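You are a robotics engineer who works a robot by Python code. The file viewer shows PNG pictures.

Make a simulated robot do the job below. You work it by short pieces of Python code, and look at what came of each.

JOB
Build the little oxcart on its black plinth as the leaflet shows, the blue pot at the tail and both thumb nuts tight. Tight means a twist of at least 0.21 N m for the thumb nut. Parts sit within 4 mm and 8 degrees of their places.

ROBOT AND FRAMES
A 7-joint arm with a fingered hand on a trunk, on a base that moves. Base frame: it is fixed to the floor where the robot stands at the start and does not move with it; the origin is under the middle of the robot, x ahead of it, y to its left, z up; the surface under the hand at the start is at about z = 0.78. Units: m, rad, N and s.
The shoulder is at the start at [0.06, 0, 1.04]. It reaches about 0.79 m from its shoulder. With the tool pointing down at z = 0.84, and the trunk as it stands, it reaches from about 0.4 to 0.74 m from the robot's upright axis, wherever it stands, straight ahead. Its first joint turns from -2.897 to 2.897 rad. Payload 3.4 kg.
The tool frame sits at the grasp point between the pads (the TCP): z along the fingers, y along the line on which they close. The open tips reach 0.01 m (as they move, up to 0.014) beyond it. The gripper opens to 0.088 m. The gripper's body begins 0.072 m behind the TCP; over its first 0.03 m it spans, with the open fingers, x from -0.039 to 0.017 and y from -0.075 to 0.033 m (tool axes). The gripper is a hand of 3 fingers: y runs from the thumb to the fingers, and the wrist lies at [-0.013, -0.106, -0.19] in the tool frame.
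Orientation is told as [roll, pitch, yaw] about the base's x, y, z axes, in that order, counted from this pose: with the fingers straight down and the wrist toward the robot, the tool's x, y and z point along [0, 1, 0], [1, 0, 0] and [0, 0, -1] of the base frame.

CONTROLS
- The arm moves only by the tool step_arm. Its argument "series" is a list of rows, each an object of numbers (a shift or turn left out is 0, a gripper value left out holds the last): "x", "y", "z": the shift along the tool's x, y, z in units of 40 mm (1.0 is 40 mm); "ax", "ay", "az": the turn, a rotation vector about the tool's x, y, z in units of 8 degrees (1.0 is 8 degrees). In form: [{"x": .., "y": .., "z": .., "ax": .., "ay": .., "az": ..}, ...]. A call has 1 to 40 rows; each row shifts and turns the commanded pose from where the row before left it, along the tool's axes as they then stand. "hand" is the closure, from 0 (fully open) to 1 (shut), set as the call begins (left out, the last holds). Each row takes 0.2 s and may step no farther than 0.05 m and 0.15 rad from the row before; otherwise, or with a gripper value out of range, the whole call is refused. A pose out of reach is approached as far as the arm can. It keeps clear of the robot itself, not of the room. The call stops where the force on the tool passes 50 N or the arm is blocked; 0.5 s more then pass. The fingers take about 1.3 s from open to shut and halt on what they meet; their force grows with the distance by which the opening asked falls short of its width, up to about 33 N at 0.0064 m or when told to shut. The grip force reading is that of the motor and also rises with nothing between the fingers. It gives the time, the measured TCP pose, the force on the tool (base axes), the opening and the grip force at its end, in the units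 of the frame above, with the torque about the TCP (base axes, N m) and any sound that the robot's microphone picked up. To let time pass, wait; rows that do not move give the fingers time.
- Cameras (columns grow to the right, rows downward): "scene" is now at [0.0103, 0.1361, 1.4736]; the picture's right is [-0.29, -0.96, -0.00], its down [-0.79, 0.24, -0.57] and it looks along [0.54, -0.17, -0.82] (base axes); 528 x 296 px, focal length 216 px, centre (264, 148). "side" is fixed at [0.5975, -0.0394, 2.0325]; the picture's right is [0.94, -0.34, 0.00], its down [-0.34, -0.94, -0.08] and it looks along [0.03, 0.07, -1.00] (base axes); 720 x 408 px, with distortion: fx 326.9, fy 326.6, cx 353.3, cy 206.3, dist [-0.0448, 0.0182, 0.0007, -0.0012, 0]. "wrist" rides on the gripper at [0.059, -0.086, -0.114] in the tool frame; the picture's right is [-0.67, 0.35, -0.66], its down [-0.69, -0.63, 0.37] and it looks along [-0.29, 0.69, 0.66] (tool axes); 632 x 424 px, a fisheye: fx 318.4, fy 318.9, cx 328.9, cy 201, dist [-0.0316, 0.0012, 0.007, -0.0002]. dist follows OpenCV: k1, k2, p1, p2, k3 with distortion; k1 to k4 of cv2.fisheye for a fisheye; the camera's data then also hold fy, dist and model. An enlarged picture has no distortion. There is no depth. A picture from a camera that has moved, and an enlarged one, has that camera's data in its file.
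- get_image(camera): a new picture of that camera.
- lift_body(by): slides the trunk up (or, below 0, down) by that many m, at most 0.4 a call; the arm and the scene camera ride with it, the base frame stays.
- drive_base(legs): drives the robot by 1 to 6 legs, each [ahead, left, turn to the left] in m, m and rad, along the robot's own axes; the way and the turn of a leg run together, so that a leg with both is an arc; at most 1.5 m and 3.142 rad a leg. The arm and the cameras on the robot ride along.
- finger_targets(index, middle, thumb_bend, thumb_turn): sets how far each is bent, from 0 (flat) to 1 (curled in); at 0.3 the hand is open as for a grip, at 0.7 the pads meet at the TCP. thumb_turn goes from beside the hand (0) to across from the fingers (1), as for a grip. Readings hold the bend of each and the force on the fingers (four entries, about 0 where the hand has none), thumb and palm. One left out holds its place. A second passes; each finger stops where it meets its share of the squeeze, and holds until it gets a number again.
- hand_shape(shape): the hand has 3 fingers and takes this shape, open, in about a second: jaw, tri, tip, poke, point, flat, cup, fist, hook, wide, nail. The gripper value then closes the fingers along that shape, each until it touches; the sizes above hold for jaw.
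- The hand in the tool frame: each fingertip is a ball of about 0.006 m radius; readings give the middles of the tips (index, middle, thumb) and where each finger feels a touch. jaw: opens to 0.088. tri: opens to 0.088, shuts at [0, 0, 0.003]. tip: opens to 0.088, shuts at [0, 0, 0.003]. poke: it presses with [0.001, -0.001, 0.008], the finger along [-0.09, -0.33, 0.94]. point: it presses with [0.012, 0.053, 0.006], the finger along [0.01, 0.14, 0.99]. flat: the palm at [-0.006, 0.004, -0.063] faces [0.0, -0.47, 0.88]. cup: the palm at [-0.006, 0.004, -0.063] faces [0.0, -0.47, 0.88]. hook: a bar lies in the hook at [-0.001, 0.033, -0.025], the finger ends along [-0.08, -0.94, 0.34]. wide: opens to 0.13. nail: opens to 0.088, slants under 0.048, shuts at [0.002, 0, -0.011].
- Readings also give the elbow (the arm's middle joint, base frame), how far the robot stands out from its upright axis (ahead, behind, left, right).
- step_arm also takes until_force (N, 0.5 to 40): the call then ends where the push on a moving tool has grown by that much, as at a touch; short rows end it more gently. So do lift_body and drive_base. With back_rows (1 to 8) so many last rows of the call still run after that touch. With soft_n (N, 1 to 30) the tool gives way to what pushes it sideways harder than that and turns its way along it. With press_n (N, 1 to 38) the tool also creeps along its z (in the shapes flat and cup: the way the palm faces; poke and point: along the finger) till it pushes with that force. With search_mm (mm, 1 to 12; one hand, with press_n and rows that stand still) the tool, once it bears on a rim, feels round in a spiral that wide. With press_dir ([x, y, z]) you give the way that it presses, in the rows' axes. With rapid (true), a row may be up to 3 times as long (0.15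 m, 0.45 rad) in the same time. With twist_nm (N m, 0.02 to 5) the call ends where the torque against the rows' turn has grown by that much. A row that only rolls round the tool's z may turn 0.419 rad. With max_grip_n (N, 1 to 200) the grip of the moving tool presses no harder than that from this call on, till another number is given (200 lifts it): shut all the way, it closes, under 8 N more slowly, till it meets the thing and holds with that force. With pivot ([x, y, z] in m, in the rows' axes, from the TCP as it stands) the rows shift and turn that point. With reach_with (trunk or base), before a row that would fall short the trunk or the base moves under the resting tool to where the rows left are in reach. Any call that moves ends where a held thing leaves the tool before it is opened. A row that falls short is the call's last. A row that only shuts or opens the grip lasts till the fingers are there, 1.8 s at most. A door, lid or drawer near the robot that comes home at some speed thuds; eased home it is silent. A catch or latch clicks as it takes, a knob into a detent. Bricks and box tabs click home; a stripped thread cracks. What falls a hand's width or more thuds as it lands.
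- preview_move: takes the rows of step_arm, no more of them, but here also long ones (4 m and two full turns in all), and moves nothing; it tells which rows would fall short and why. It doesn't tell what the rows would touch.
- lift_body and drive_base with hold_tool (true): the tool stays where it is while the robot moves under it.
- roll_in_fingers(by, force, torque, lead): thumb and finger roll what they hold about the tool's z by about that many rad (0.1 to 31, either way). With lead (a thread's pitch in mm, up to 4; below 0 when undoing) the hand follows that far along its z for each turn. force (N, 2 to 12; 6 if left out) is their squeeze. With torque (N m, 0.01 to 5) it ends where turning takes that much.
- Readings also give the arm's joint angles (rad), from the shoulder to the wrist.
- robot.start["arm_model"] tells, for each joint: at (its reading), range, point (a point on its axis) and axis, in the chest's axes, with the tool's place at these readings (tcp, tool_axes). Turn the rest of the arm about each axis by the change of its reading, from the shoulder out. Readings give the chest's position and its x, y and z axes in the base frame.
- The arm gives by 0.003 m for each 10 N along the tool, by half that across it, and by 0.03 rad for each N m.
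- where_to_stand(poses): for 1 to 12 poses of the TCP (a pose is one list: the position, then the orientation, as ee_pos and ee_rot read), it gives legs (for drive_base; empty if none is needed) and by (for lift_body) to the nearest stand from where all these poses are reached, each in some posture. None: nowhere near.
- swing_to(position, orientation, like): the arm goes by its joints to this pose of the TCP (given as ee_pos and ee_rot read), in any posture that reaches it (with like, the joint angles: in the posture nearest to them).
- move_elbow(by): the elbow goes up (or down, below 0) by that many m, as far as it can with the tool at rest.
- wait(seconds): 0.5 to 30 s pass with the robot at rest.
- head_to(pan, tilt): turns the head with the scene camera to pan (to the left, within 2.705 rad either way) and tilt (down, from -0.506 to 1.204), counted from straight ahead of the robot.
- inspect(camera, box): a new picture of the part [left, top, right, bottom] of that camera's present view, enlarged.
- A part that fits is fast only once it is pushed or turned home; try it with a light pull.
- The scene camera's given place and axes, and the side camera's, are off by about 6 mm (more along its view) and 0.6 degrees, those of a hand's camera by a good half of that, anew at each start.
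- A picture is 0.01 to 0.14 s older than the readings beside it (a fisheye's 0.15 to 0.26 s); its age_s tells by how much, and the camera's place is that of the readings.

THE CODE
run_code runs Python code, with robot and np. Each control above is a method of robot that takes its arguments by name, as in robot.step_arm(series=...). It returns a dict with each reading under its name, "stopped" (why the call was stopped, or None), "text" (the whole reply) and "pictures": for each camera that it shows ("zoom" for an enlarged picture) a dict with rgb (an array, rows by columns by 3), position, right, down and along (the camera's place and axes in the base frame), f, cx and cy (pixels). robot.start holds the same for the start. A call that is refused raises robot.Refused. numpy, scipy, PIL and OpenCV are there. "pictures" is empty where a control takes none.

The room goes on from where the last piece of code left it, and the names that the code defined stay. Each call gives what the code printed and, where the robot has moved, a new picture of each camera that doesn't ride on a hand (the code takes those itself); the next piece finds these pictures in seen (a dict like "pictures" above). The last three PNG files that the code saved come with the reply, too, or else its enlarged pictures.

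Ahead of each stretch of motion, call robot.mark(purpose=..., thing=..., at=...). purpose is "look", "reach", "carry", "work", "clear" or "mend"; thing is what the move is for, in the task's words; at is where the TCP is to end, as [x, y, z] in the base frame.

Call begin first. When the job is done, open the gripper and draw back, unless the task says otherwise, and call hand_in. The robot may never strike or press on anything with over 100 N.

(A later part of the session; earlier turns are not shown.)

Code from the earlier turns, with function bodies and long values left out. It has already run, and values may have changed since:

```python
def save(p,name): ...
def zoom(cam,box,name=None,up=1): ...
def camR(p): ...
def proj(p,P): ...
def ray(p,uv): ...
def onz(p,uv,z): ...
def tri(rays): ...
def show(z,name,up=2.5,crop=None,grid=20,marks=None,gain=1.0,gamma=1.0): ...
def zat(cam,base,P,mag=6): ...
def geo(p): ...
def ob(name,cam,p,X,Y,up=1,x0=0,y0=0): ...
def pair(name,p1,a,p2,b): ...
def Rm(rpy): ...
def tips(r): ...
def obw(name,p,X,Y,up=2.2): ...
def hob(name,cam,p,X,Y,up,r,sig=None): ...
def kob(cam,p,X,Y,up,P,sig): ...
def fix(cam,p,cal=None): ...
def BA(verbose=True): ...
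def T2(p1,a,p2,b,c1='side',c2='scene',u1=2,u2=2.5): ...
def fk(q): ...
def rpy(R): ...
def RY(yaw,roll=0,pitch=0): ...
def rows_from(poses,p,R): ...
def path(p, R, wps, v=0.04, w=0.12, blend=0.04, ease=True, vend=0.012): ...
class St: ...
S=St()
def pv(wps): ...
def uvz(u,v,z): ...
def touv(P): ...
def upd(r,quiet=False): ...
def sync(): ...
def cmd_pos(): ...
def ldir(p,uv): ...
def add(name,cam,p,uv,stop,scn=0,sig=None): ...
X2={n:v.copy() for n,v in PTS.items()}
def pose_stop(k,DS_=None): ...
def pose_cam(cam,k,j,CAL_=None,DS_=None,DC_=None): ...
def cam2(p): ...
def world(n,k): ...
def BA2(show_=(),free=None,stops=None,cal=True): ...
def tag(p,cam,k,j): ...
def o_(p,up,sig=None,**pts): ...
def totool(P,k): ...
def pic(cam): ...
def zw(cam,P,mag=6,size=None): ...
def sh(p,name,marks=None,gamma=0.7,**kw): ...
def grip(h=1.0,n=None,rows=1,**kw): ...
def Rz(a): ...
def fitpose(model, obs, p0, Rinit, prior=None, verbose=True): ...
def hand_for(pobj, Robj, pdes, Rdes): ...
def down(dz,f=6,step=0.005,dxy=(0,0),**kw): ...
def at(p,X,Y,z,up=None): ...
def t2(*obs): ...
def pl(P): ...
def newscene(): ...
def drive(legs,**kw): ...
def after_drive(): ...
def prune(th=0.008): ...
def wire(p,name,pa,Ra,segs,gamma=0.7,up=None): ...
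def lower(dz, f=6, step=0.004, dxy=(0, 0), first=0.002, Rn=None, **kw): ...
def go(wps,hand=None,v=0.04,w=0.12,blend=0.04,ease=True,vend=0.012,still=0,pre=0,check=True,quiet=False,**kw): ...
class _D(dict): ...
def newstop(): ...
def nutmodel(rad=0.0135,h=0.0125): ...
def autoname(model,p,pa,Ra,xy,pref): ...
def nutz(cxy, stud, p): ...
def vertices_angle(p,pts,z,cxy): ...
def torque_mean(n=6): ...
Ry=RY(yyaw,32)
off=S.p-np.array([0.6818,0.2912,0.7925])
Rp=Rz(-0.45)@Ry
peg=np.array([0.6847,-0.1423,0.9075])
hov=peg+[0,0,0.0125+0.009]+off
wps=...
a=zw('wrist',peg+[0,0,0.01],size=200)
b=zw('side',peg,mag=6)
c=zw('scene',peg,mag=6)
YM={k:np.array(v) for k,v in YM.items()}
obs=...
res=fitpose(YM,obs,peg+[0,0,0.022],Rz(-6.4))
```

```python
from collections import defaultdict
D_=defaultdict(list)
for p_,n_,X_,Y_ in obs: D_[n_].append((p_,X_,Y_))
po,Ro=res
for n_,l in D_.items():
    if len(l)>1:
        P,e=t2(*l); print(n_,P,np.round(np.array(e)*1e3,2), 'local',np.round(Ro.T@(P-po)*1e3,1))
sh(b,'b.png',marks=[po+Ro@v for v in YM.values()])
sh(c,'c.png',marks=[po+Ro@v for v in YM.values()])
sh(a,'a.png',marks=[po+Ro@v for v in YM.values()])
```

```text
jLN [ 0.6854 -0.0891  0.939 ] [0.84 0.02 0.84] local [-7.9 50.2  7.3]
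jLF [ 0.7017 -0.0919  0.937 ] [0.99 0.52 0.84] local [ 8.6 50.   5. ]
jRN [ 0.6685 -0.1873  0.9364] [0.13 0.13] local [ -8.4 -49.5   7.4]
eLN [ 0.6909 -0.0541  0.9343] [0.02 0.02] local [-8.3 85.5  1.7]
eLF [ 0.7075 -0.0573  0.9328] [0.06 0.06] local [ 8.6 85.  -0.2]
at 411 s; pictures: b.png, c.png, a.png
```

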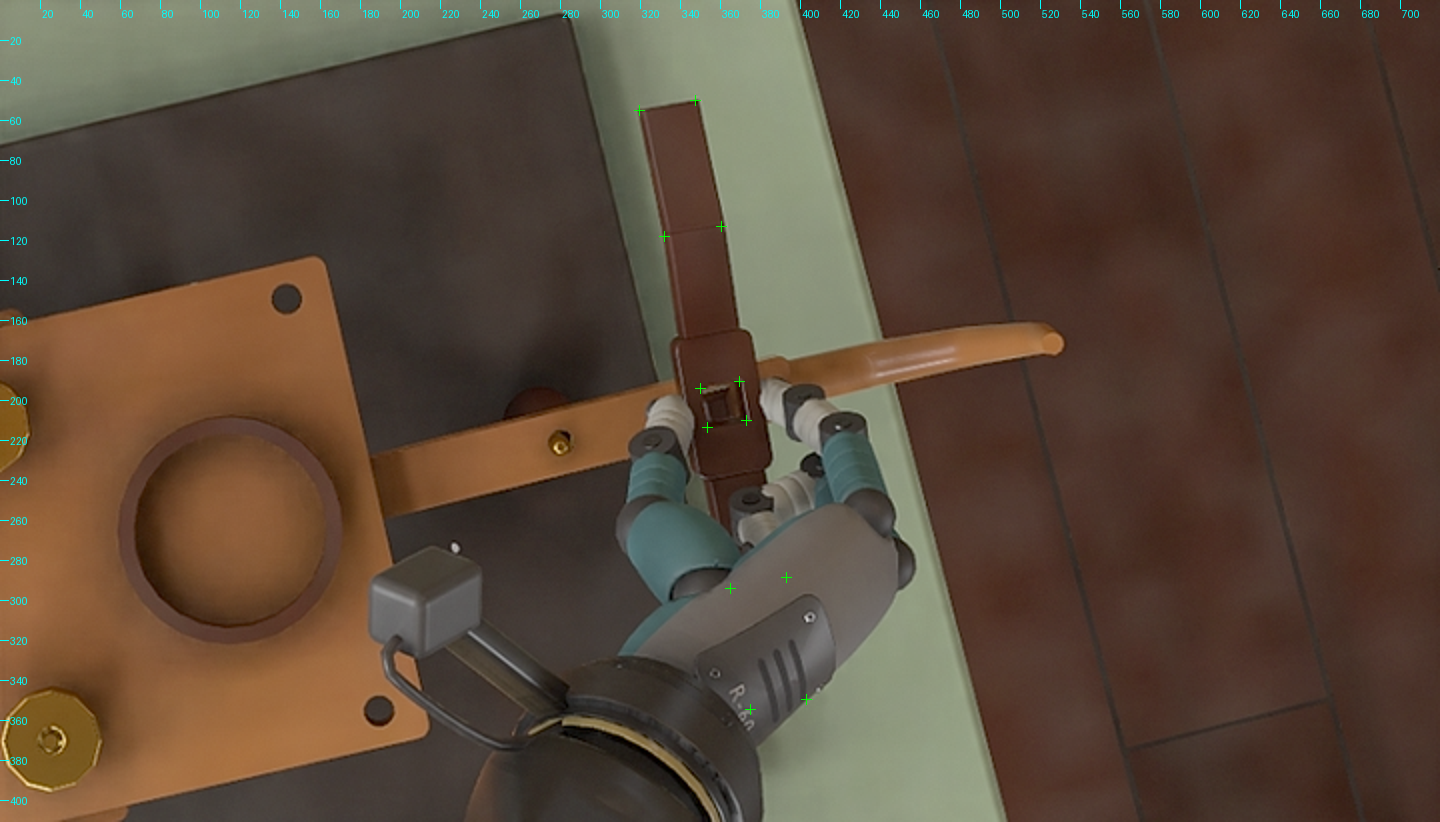

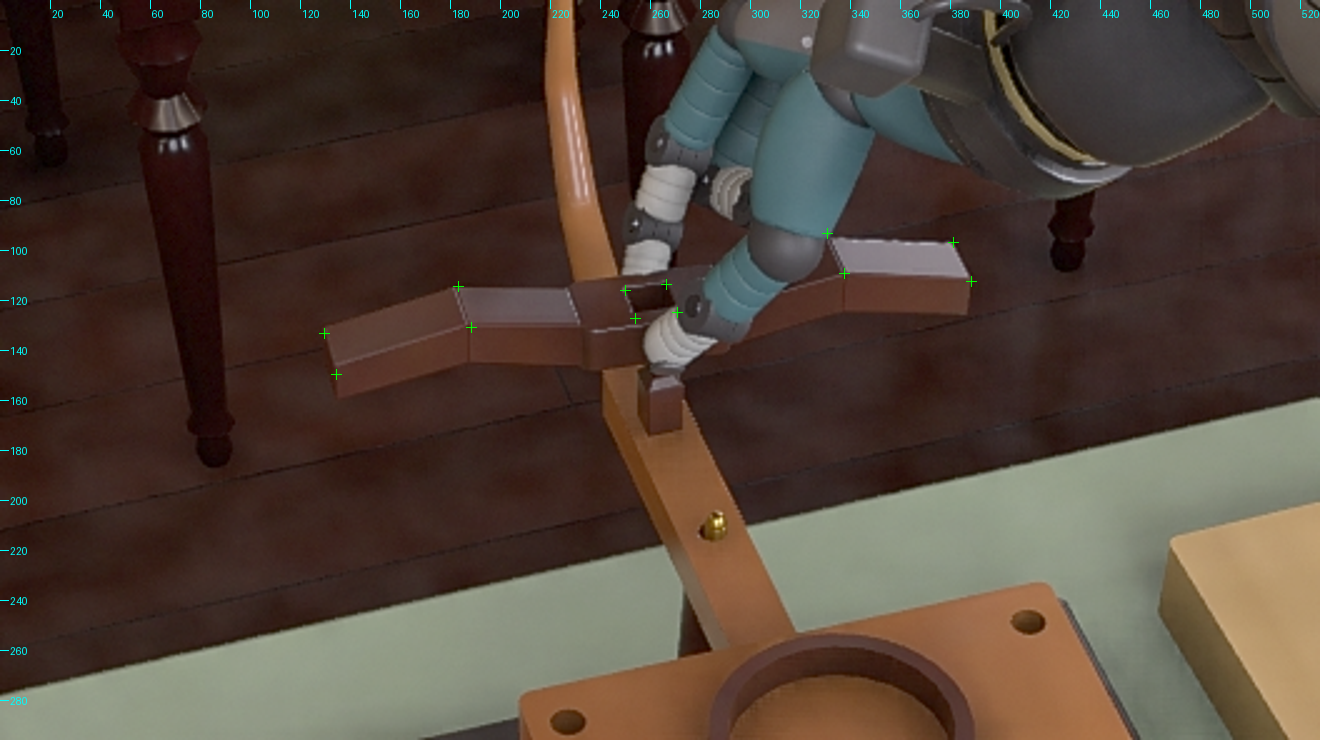

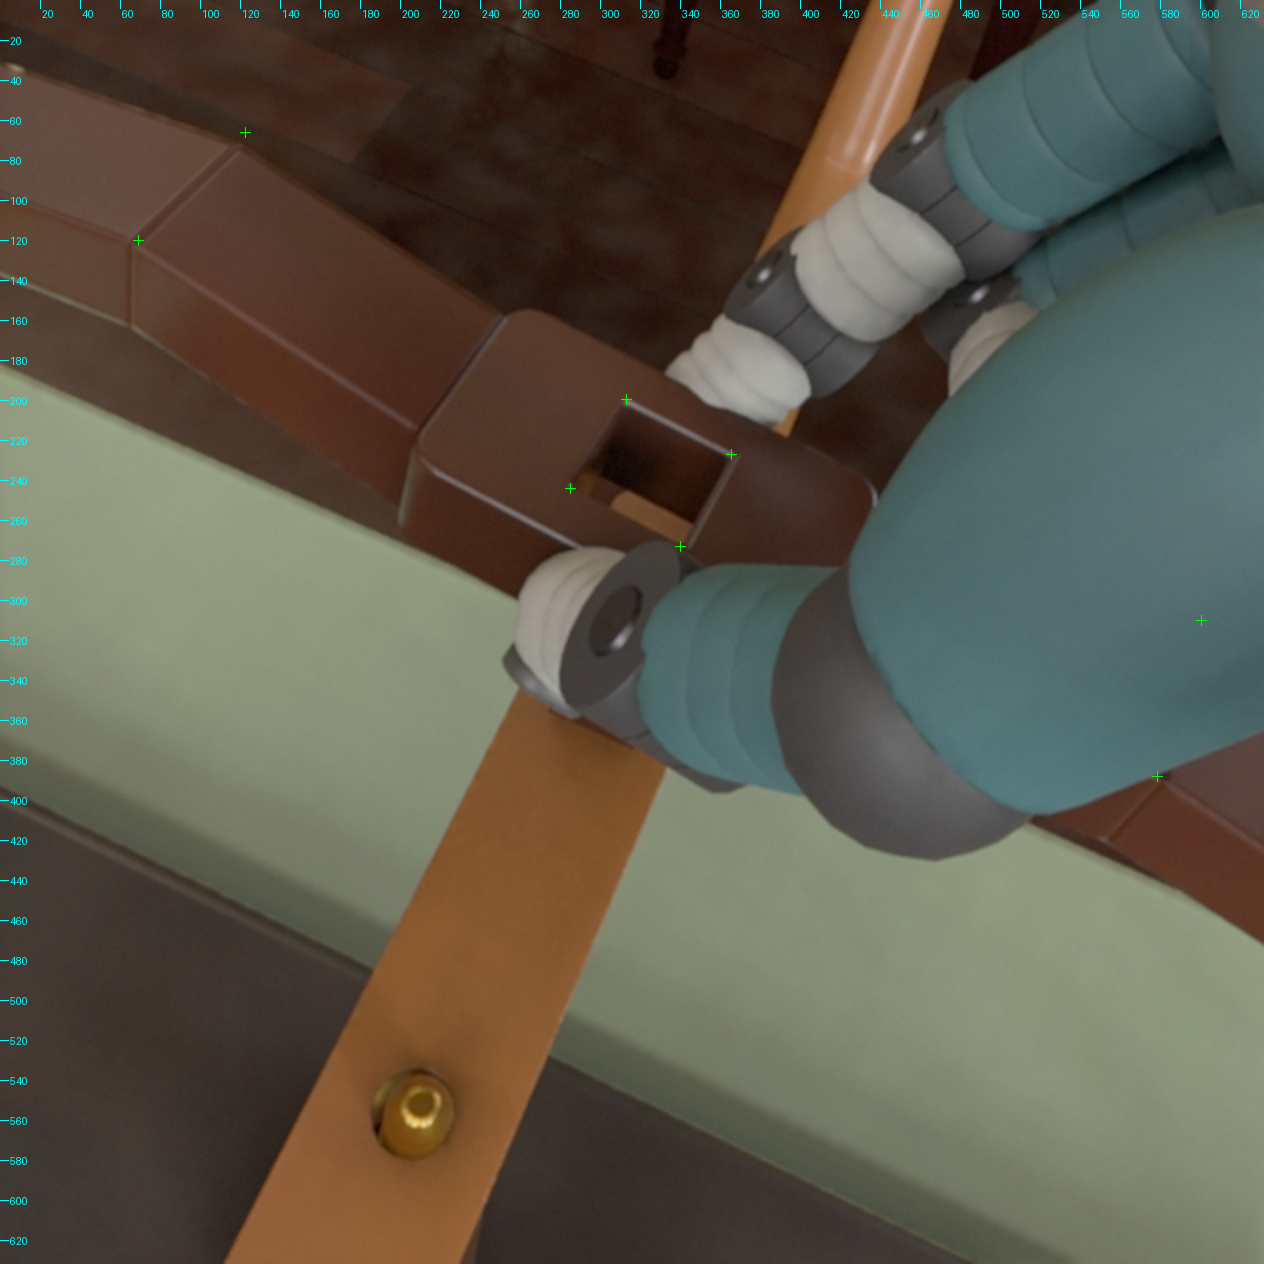

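```python
from scipy.optimize import least_squares
from scipy.spatial.transform import Rotation as Rot
UPd={'side':2,'scene':2.5,'wrist':2}
def upof(p): 
    h,w=p['rgb'].shape[:2]
    return {720:2,528:2.5,632:2}[w]
def fitfree(mf,m0,msig,obs,p0,R0,camsig=0.0005,px=1.5,verbose=True):
    pics=[]; 
    for o in obs:
        if not any(o[0] is q for q in pics): pics.append(o[0])
    idx=[[i for i,q in enumerate(pics) if q is o[0]][0] for o in obs]
    nm=len(m0)
    def f(x):
        R=Rot.from_rotvec(x[3:6]).as_matrix()@R0; M=mf(x[6:6+nm]); sft=x[6+nm:].reshape(-1,3); r=[]
        for (p,n,X,Y),i in zip(obs,idx):
            r+=list((np.array(proj(p,p0+x[:3]+R@np.array(M[n])+sft[i]))*upof(p)-[X,Y])/px)
        return np.r_[r,(x[6:6+nm]-m0)/msig,sft.ravel()/camsig]
    x0=np.r_[np.zeros(6),m0,np.zeros(3*len(pics))]
    s=least_squares(f,x0,x_scale=1e-3); x=s.x; C=np.linalg.inv(s.jac.T@s.jac); sd=np.sqrt(np.diag(C))
    R=Rot.from_rotvec(x[3:6]).as_matrix()@R0
    if verbose:
        print('pos',p0+x[:3],'sd',np.round(sd[:3]*1e3,2),'rpy',np.round(Rot.from_matrix(R).as_euler('xyz',degrees=True),2),'sd',np.round(np.degrees(sd[3:6]),2))
        print('model',np.round(x[6:6+nm]*1e3,2),'shifts',np.round(x[6+nm:]*1e3,2)); print('res px',np.round(np.linalg.norm(s.fun[:2*len(obs)].reshape(-1,2),axis=1)*px,1))
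    return p0+x[:3],R,x[6:6+nm]
def ym(m):
    h,w,jy,jz,ey,ez,t=m; M=dict(hFL=(h,h,0),hFR=(h,-h,0),hNR=(-h,-h,0),hNL=(-h,h,0))
    for s,sy_ in (('L',1),('R',-1)):
        for n,sx in (('N',-1),('F',1)):
            M['j'+s+n]=(sx*w,sy_*jy,jz); M['e'+s+n]=(sx*w,sy_*ey,ez); M['j'+s+n+'b']=(sx*w,sy_*jy,jz-t); M['e'+s+n+'b']=(sx*w,sy_*(ey-0.002),ez-t)
    return M
obs2=obs+[(a,'jLNb',131,325),(a,'jRNb',1108,840),(c,'jLNb',469,360),(c,'jRNb',845,311)]
po,Ro,m=fitfree(ym,np.array([0.0058,0.008,0.0495,0.007,0.085,-0.0018,0.011]),np.array([3e-4,3e-4,7e-4,1e-3,7e-4,1e-3,2e-3]),obs2,po,Ro)
```

```text
pos [ 0.6881 -0.1429  0.922 ] sd [0.43 0.33 0.59] rpy [ 1.72  5.1  -8.75] sd [0.21 0.58 0.16]
model [ 5.98  8.17 50.45  4.54 85.38 -1.81 11.02] shifts [ 1.13  1.93  0.6   1.2   2.48  0.08 -2.32 -4.42 -0.68]
res px [2.2 0.6 3.4 1.  2.5 1.6 1.9 4.5 4.  2.9 1.2 1.6 3.  0.7 1.6 0.3 2.8 1.5 1.3 0.2 1.  2.  3.3]
at 411 s; pictures: none, as the robot has not moved
```

```python
print(np.array(proj(c,peg))*2.5,np.array(proj(cam2(c),peg))*2.5)
def fitfree(mf,m0,msig,obs,p0,R0,camsig=0.0005,px=1.5,verbose=True):
    pics=[]; 
    for o in obs:
        if not any(o[0] is q for q in pics): pics.append(o[0])
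    idx=[[i for i,q in enumerate(pics) if q is o[0]][0] for o in obs]
    cams=[cam2(q) for q in pics]; nm=len(m0); m0=np.array(m0,float); msig=np.array(msig,float); p0=np.array(p0,float)
    def f(x):
        R=Rot.from_rotvec(x[3:6]).as_matrix()@R0; M=mf(x[6:6+nm]); sft=x[6+nm:].reshape(-1,3); r=[]
        for (p,n,X,Y),i in zip(obs,idx):
            r+=list((np.array(proj(cams[i],p0+x[:3]+R@np.array(M[n])+sft[i]))*upof(p)-[X,Y])/px)
        return np.r_[r,(x[6:6+nm]-m0)/msig,sft.ravel()/camsig,x[3:6]/0.2]
    x0=np.r_[np.zeros(6),m0,np.zeros(3*len(pics))]
    s=least_squares(f,x0,x_scale=1e-3); x=s.x; C=np.linalg.inv(s.jac.T@s.jac); sd=np.sqrt(np.diag(C))
    R=Rot.from_rotvec(x[3:6]).as_matrix()@R0
    if verbose:
        print('pos',p0+x[:3],'sd',np.round(sd[:3]*1e3,2),'rpy',np.round(Rot.from_matrix(R).as_euler('xyz',degrees=True),2),'sd',np.round(np.degrees(sd[3:6]),2))
        print('model',np.round(x[6:6+nm]*1e3,2),'shifts',np.round(x[6+nm:]*1e3,2)); print('res px',np.round(np.linalg.norm(s.fun[:2*len(obs)].reshape(-1,2),axis=1)*px,1))
    return p0+x[:3],R,x[6:6+nm]
po,Ro,m=fitfree(ym,np.array([0.0058,0.008,0.0495,0.007,0.085,-0.0018,0.011]),np.array([3e-4,3e-4,7e-4,1e-3,7e-4,1e-3,2e-3]),obs2,res[0],res[1])
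```

```text
[632.3721 345.1975] [660.2656 370.0849]
pos [ 0.6861 -0.1401  0.9306] sd [0.43 0.33 0.59] rpy [ 2.63  4.92 -8.41] sd [0.21 0.59 0.16]
model [ 5.98  8.12 50.46  4.46 85.3  -1.67 11.01] shifts [-0.47  0.17 -0.62  0.07 -0.11  0.04  0.4  -0.06  0.58]
res px [2.  0.3 2.4 2.  2.4 2.2 1.7 2.2 2.8 2.5 2.4 1.6 2.  1.9 0.7 1.3 2.5 2.4 0.5 1.4 1.1 2.1 2.8]
at 411 s; pictures: none, as the robot has not moved
```

```python
ph,Rh=hand_for(po,Ro,np.array([0.6847,-0.1421,0.9225]),Rz(-6.4))
print(ph,np.degrees(rpy(Rh)))
go([(ph+[0,0,0.003],Rh),(ph,Rh)],v=0.01,w=0.04)
newstop()
a=zw('wrist',peg+[0,0,0.01],size=200); sh(a,'a.png',marks=[peg])
b=zw('side',peg,mag=6); sh(b,'b.png')
c=zw('scene',peg,mag=6); sh(c,'c.png')
```

```text
[ 0.684  -0.146   0.9191] [29.1772 -4.8119 -3.9581]
t 412.5 stop None pos [0.6844, -0.1466, 0.9205] rot [29.1 -4.8 -4.1] F [-0.8, -0.4, -1.6] T [-0.01, 0.02, 0.0] gap 0.0175 grip 18.1
  q [0.698, 0.951, 0.576, 1.164, 0.431, 0.644, -0.621] ff [16.6, 0.0, 0.0, 0.0, 16.5, 0.0] tips [[0.0046, 0.0136, 0.0036], [-0.0068, -0.0019, -0.0493], [0.0022, -0.0164, 0.0014]] chest [0.0384, -0.0043, 1.0379]
  > touch: [[0.0047, 0.0096, 0.0031], -, [0.003, -0.0124, 0.0019]]
  > joints allow a turn about the tool's z of: [1.396, -0.698]
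at 413 s; pictures: scene, side, a.png, b.png, c.png
```

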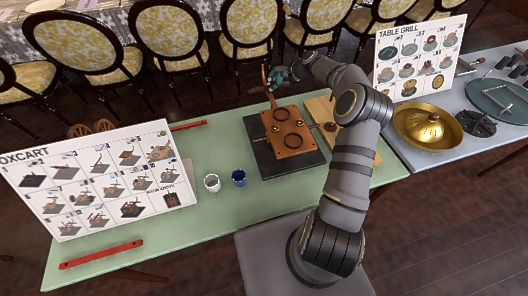

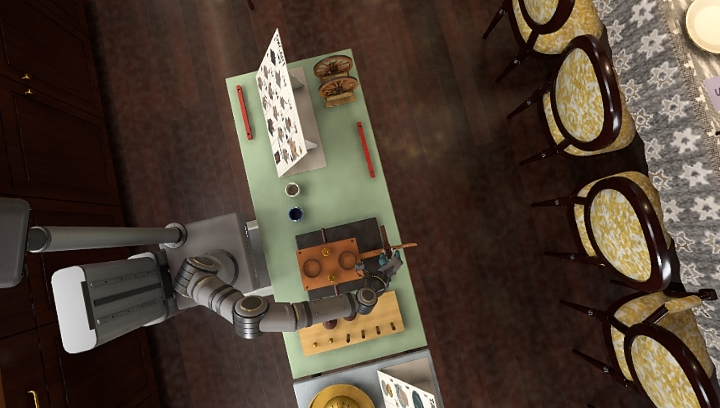

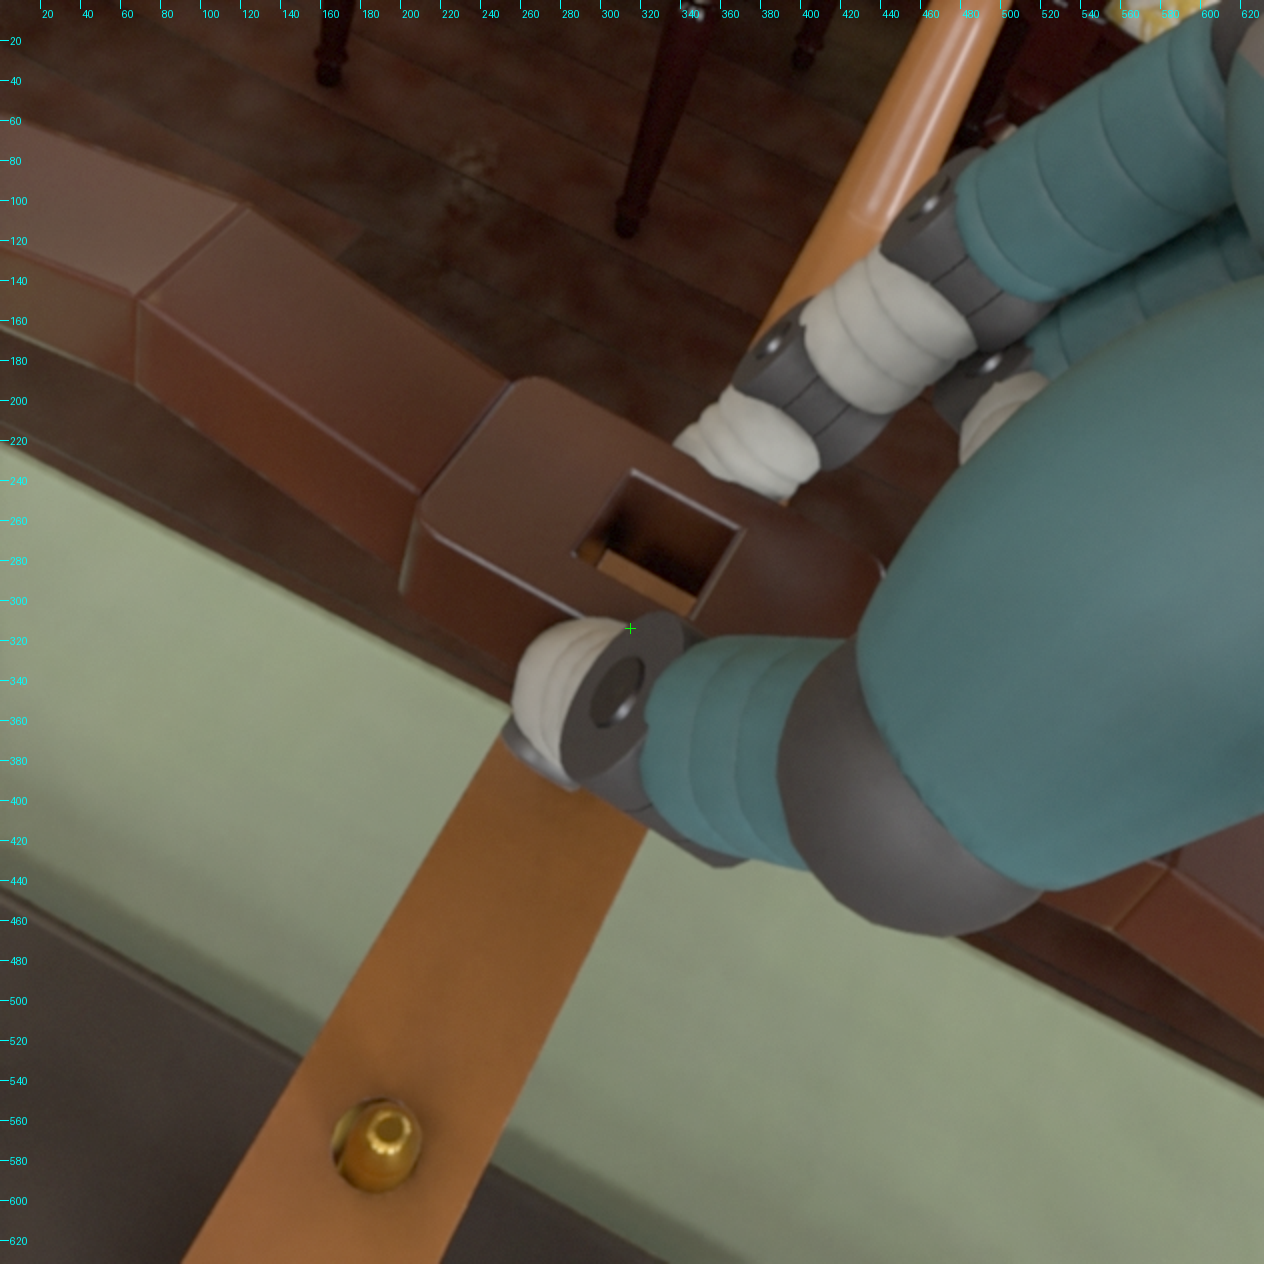

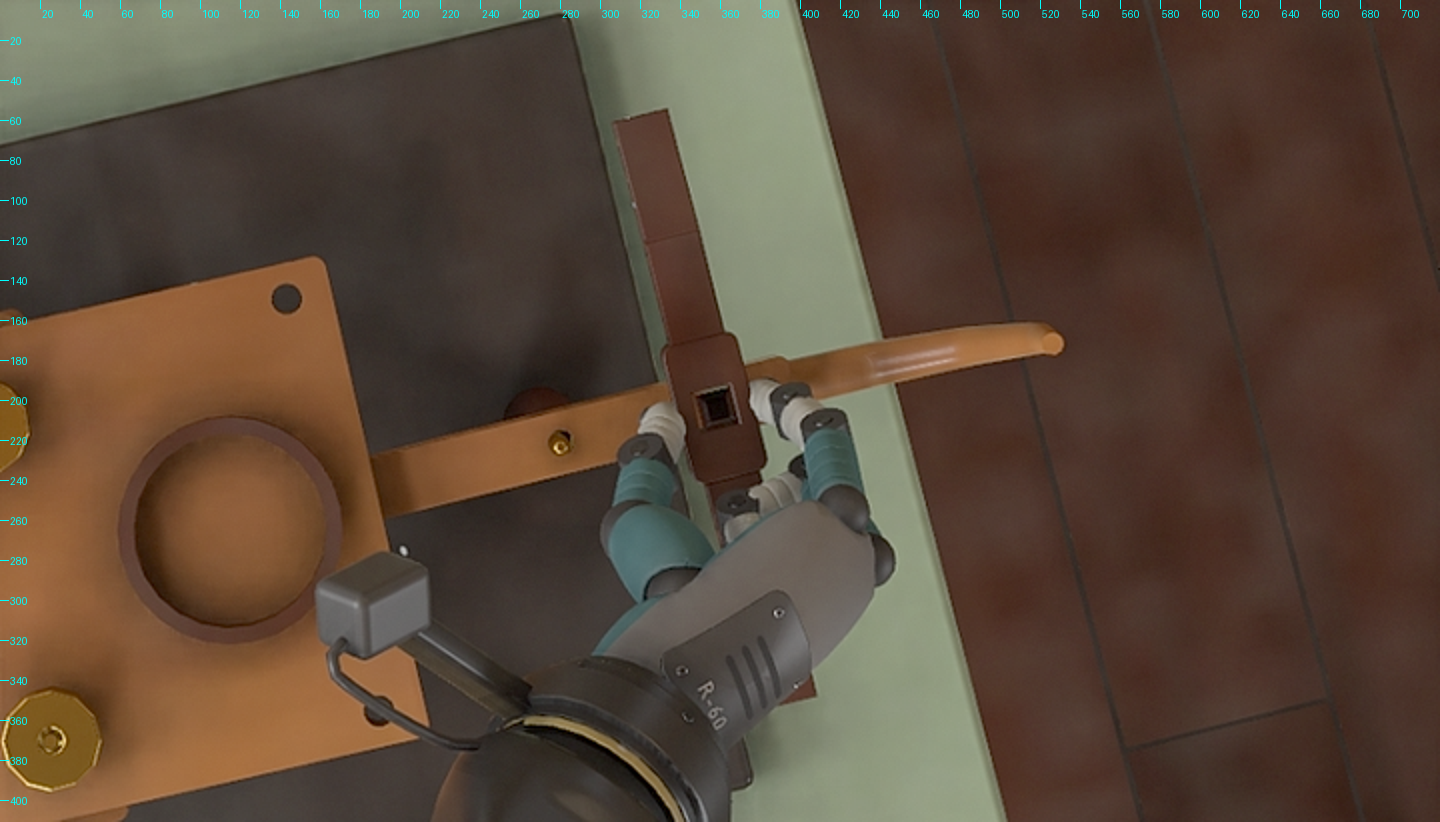

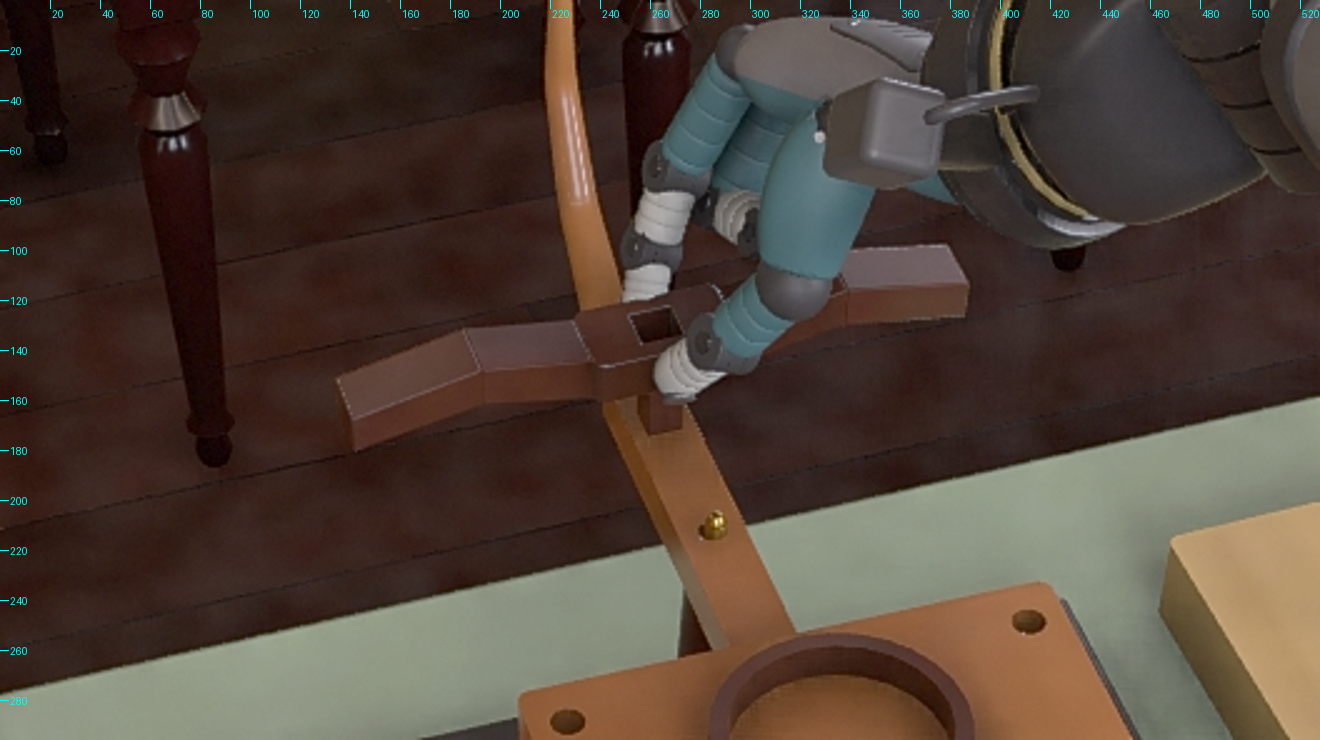

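```python
obs=[(a,'hFL',633,469),(a,'hFR',744,529),(a,'hNR',693,620),(a,'hNL',571,553),(a,'jLN',139,298),(a,'jLF',249,206),(a,'jRN',1169,866),(a,'jLNb',136,384),(a,'jRNb',1114,931),
(b,'eLN',613,122),(b,'eLF',668,108),(b,'jLN',644,244),(b,'jLF',699,231),(b,'eRF',816,696),(b,'hNL',691,393),(b,'hFL',733,383),(b,'hFR',742,423),(b,'hNR',700,433),
(c,'eLN',352,420),(c,'eLF',336,379),(c,'jLN',482,371),(c,'jLF',465,330),(c,'jRN',848,288),(c,'eRN',968,283),(c,'eRF',948,245),(c,'jLNb',485,403),(c,'jRNb',847,322)]
po,Ro,m=fitfree(ym,m,np.array([3e-4,3e-4,7e-4,1e-3,7e-4,1e-3,2e-3]),obs,np.array([0.6847,-0.1421,0.9225]),Rz(-6.4))
print('post pin',t2((a,390,1128),(b,561,446),(c,716,514)))
print('bottom of hole',po+Ro@np.array([0,0,-0.0125]))
```

```text
pos [ 0.683  -0.141   0.9237] sd [0.41 0.31 0.56] rpy [ 0.01  0.89 -7.06] sd [0.19 0.59 0.13]
model [ 5.96  8.3  49.63  4.83 84.53 -1.97 11.08] shifts [-0.1  -0.89 -0.06 -0.34  0.54  0.01  0.44  0.35  0.04]
res px [2.4 1.  0.8 3.  8.1 1.1 6.9 7.8 7.8 3.9 5.8 3.4 5.6 6.1 2.7 3.5 3.2 2.2 6.4 5.8 4.8 3.7 5.2 7.8 7.2 3.3 5.8]
post pin (array([ 0.6396, -0.1388,  0.8955]), [np.float64(0.0008254857622544178), np.float64(0.0005155026212843174), np.float64(0.00041603252663578765)])
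bottom of hole [ 0.6829 -0.1409  0.9112]
at 413 s; pictures: none, as the robot has not moved
```

```python
go([(S.p+[0.0013,-0.0011,-0.001],None)],v=0.01,quiet=True)
z0=S.p[2]
lower(0.025,f=4,step=0.003)
print('went',z0-S.p[2])
newstop()
a=zw('wrist',peg,size=200); sh(a,'a.png')
b=zw('side',peg,mag=6); sh(b,'b.png')
c=zw('scene',peg,mag=6); sh(c,'c.png')
```

```text
t 414.6 stop stopped in row 4: the force on the tool changed by as much as was asked; the commanded pose now lies on the row's line, as far along as the tool got pos [0.6842, -0.147, 0.9133] rot [29.2 -4.7 -4. ] F [-0.4, 0.4, 0.2] T [-0.02, 0.03, 0.01] gap 0.0155 grip 17.6
  q [0.695, 0.974, 0.574, 1.148, 0.428, 0.642, -0.63] ff [17.2, 0.0, 0.0, 0.1, 17.3, 0.1] tips [[0.0011, 0.013, 0.0024], [-0.0068, -0.0019, -0.0493], [0.0044, -0.0154, 0.0018]] chest [0.0382, -0.0043, 1.0378]
  > touch: [[0.0011, 0.0096, 0.004], -, [0.0036, -0.0111, 0.0022]]
  > joints allow a turn about the tool's z of: [1.396, -0.698]
  > stopped in row 4: the force on the tool changed by as much as was asked; the commanded pose now lies on the row's line, as far along as the tool got
cmd [ 0.6853 -0.1476  0.9133] [29.1802 -4.8221 -3.9743]
went 0.00481846084234272
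at 415 s; pictures: scene, side, a.png, b.png, c.png
```

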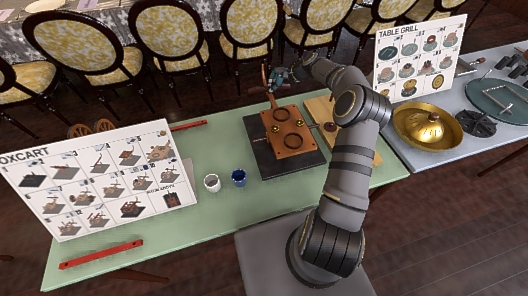

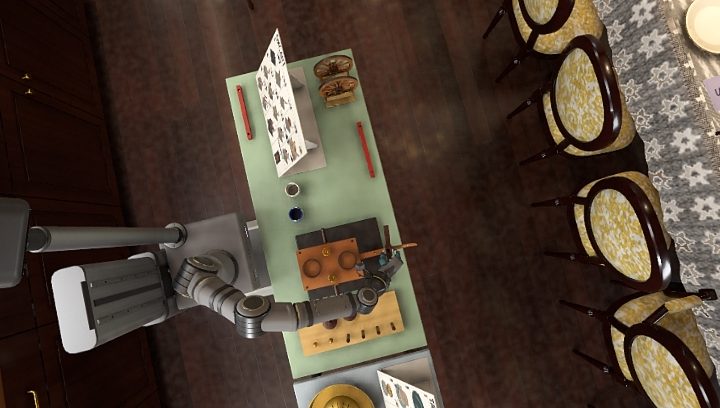

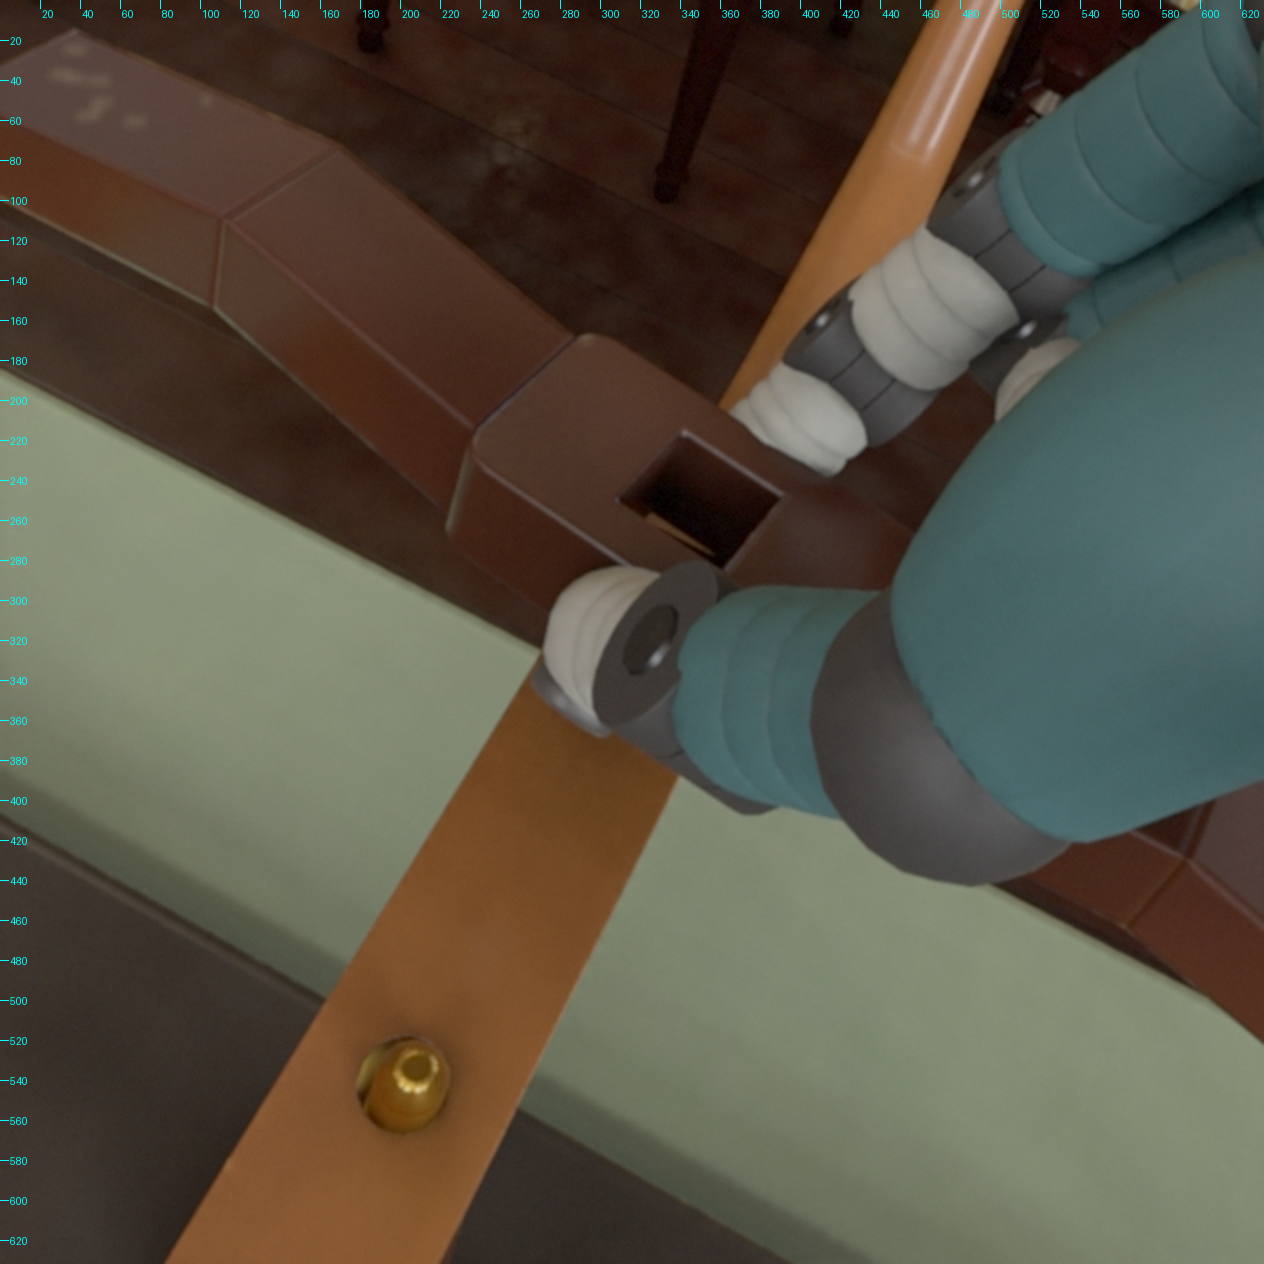

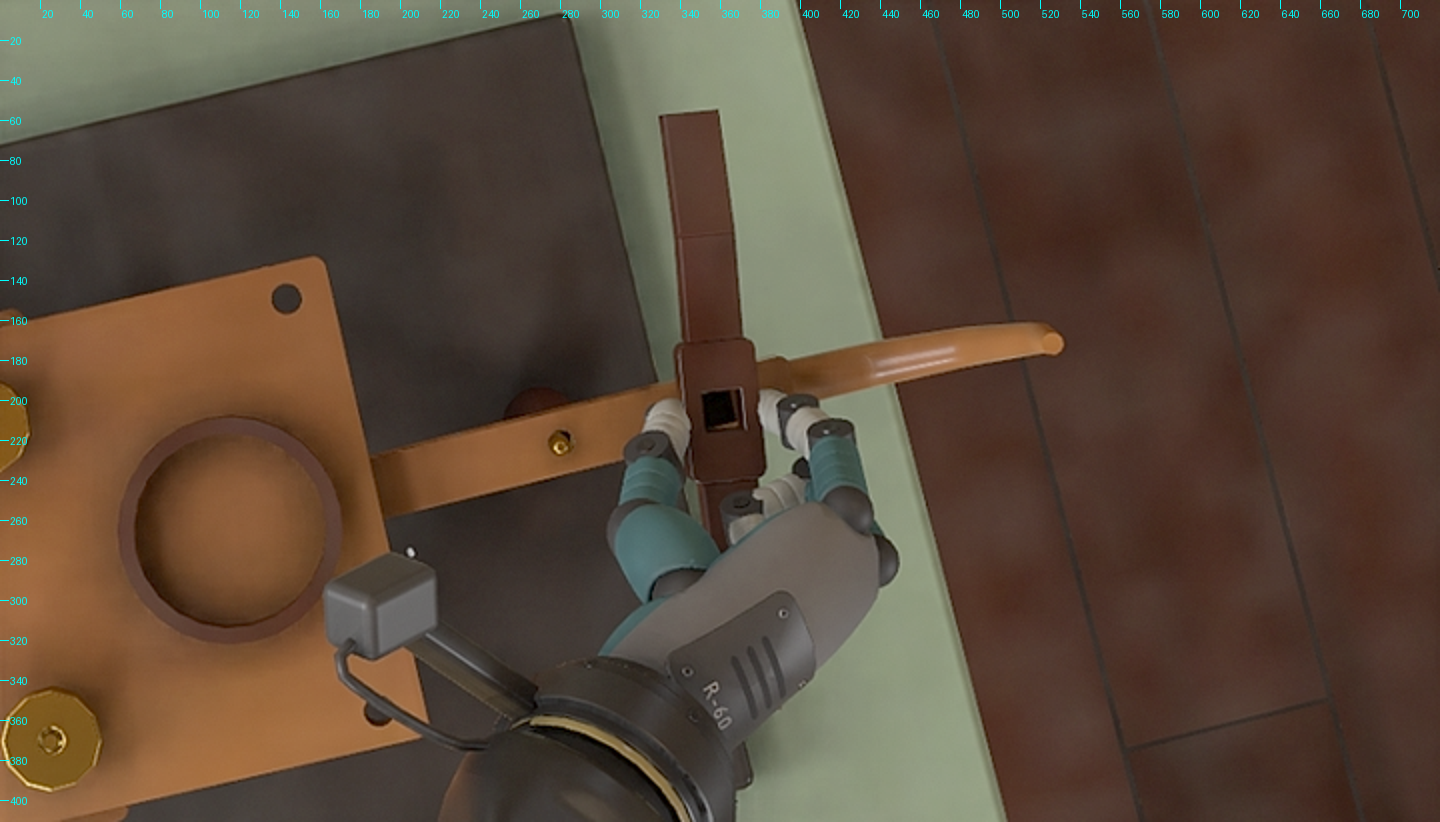

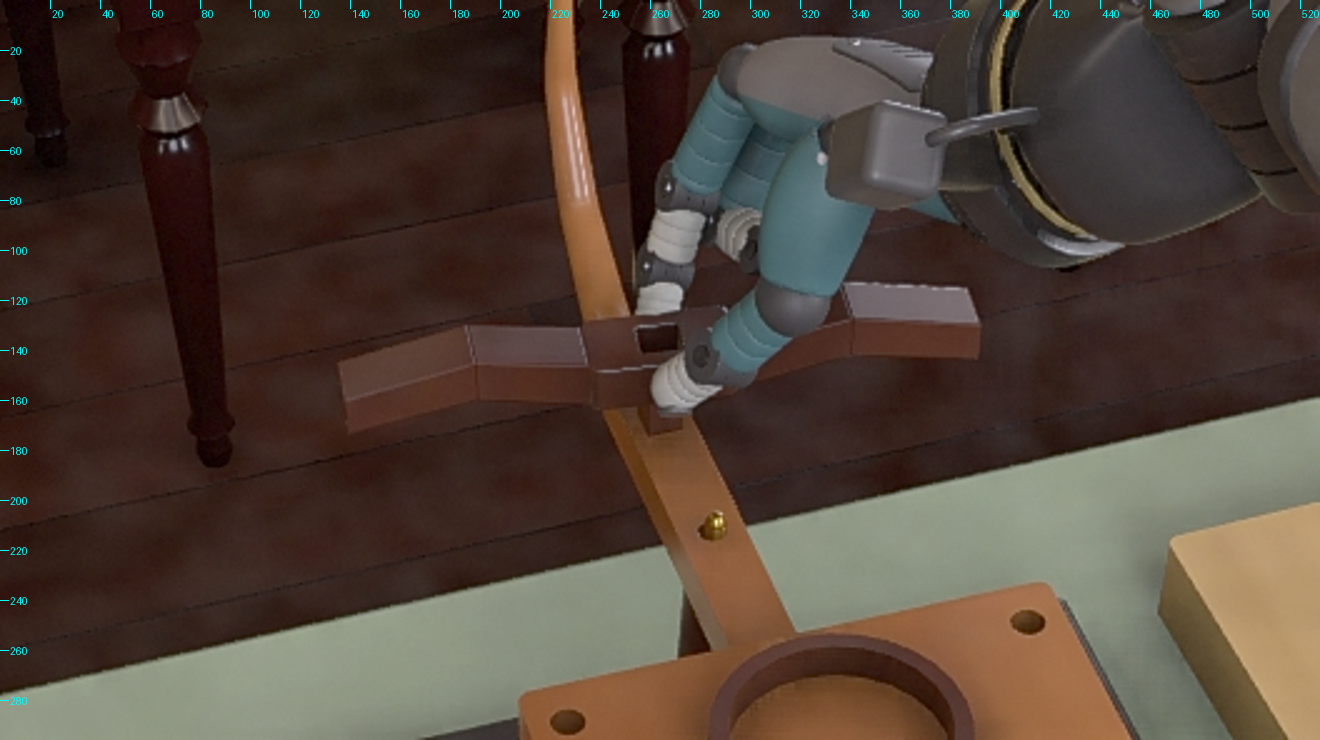

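```python
grip(1.0,8,rows=3)
for i in range(3):
    r=robot.wait(seconds=0.5); print(r['fingertips'],r['finger_gap'],r['grip_force'],r['mean force'] if 'mean force' in r else r['contact_force'])
newstop()
a=zw('wrist',peg,size=200); sh(a,'a.png')
b=zw('side',peg,mag=6); sh(b,'b.png')
c=zw('scene',peg,mag=6); sh(c,'c.png')
```

```text
t 415.7 stop None pos [0.6853, -0.1457, 0.9142] rot [29.2 -4.8 -4. ] F [-0.9, 1.6, 0.7] T [-0.01, -0.01, 0.0] gap 0.0177 grip 8.4
  q [0.695, 0.972, 0.576, 1.15, 0.429, 0.641, -0.63] ff [7.1, 0.0, 0.0, 0.0, 7.8, 0.1] tips [[0.0, 0.0132, 0.0032], [-0.0068, -0.0019, -0.0493], [0.002, -0.0175, 0.0021]] chest [0.0383, -0.0041, 1.0379]
  > mean force: [-0.53, 1.15, 0.03]
  > touch: [[0.0013, 0.0099, 0.0031], -, [0.0014, -0.0119, 0.0023]]
  > joints allow a turn about the tool's z of: [1.396, -0.698]
[[0.0, 0.0132, 0.0032], [-0.0068, -0.0019, -0.0493], [0.0019, -0.0169, 0.0027]] 0.0163 8.3 [-0.4, 1.71, 0.22]
[[0.0009, 0.0129, 0.0026], [-0.0068, -0.0019, -0.0493], [0.0019, -0.0169, 0.0027]] 0.0162 7.6 [-0.33, 1.51, 0.34]
[[0.0009, 0.0129, 0.0026], [-0.0068, -0.0019, -0.0493], [0.0001, -0.0167, 0.0025]] 0.0162 8.2 [-0.46, 1.26, 0.13]
at 417 s; pictures: scene, side, a.png, b.png, c.png
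```

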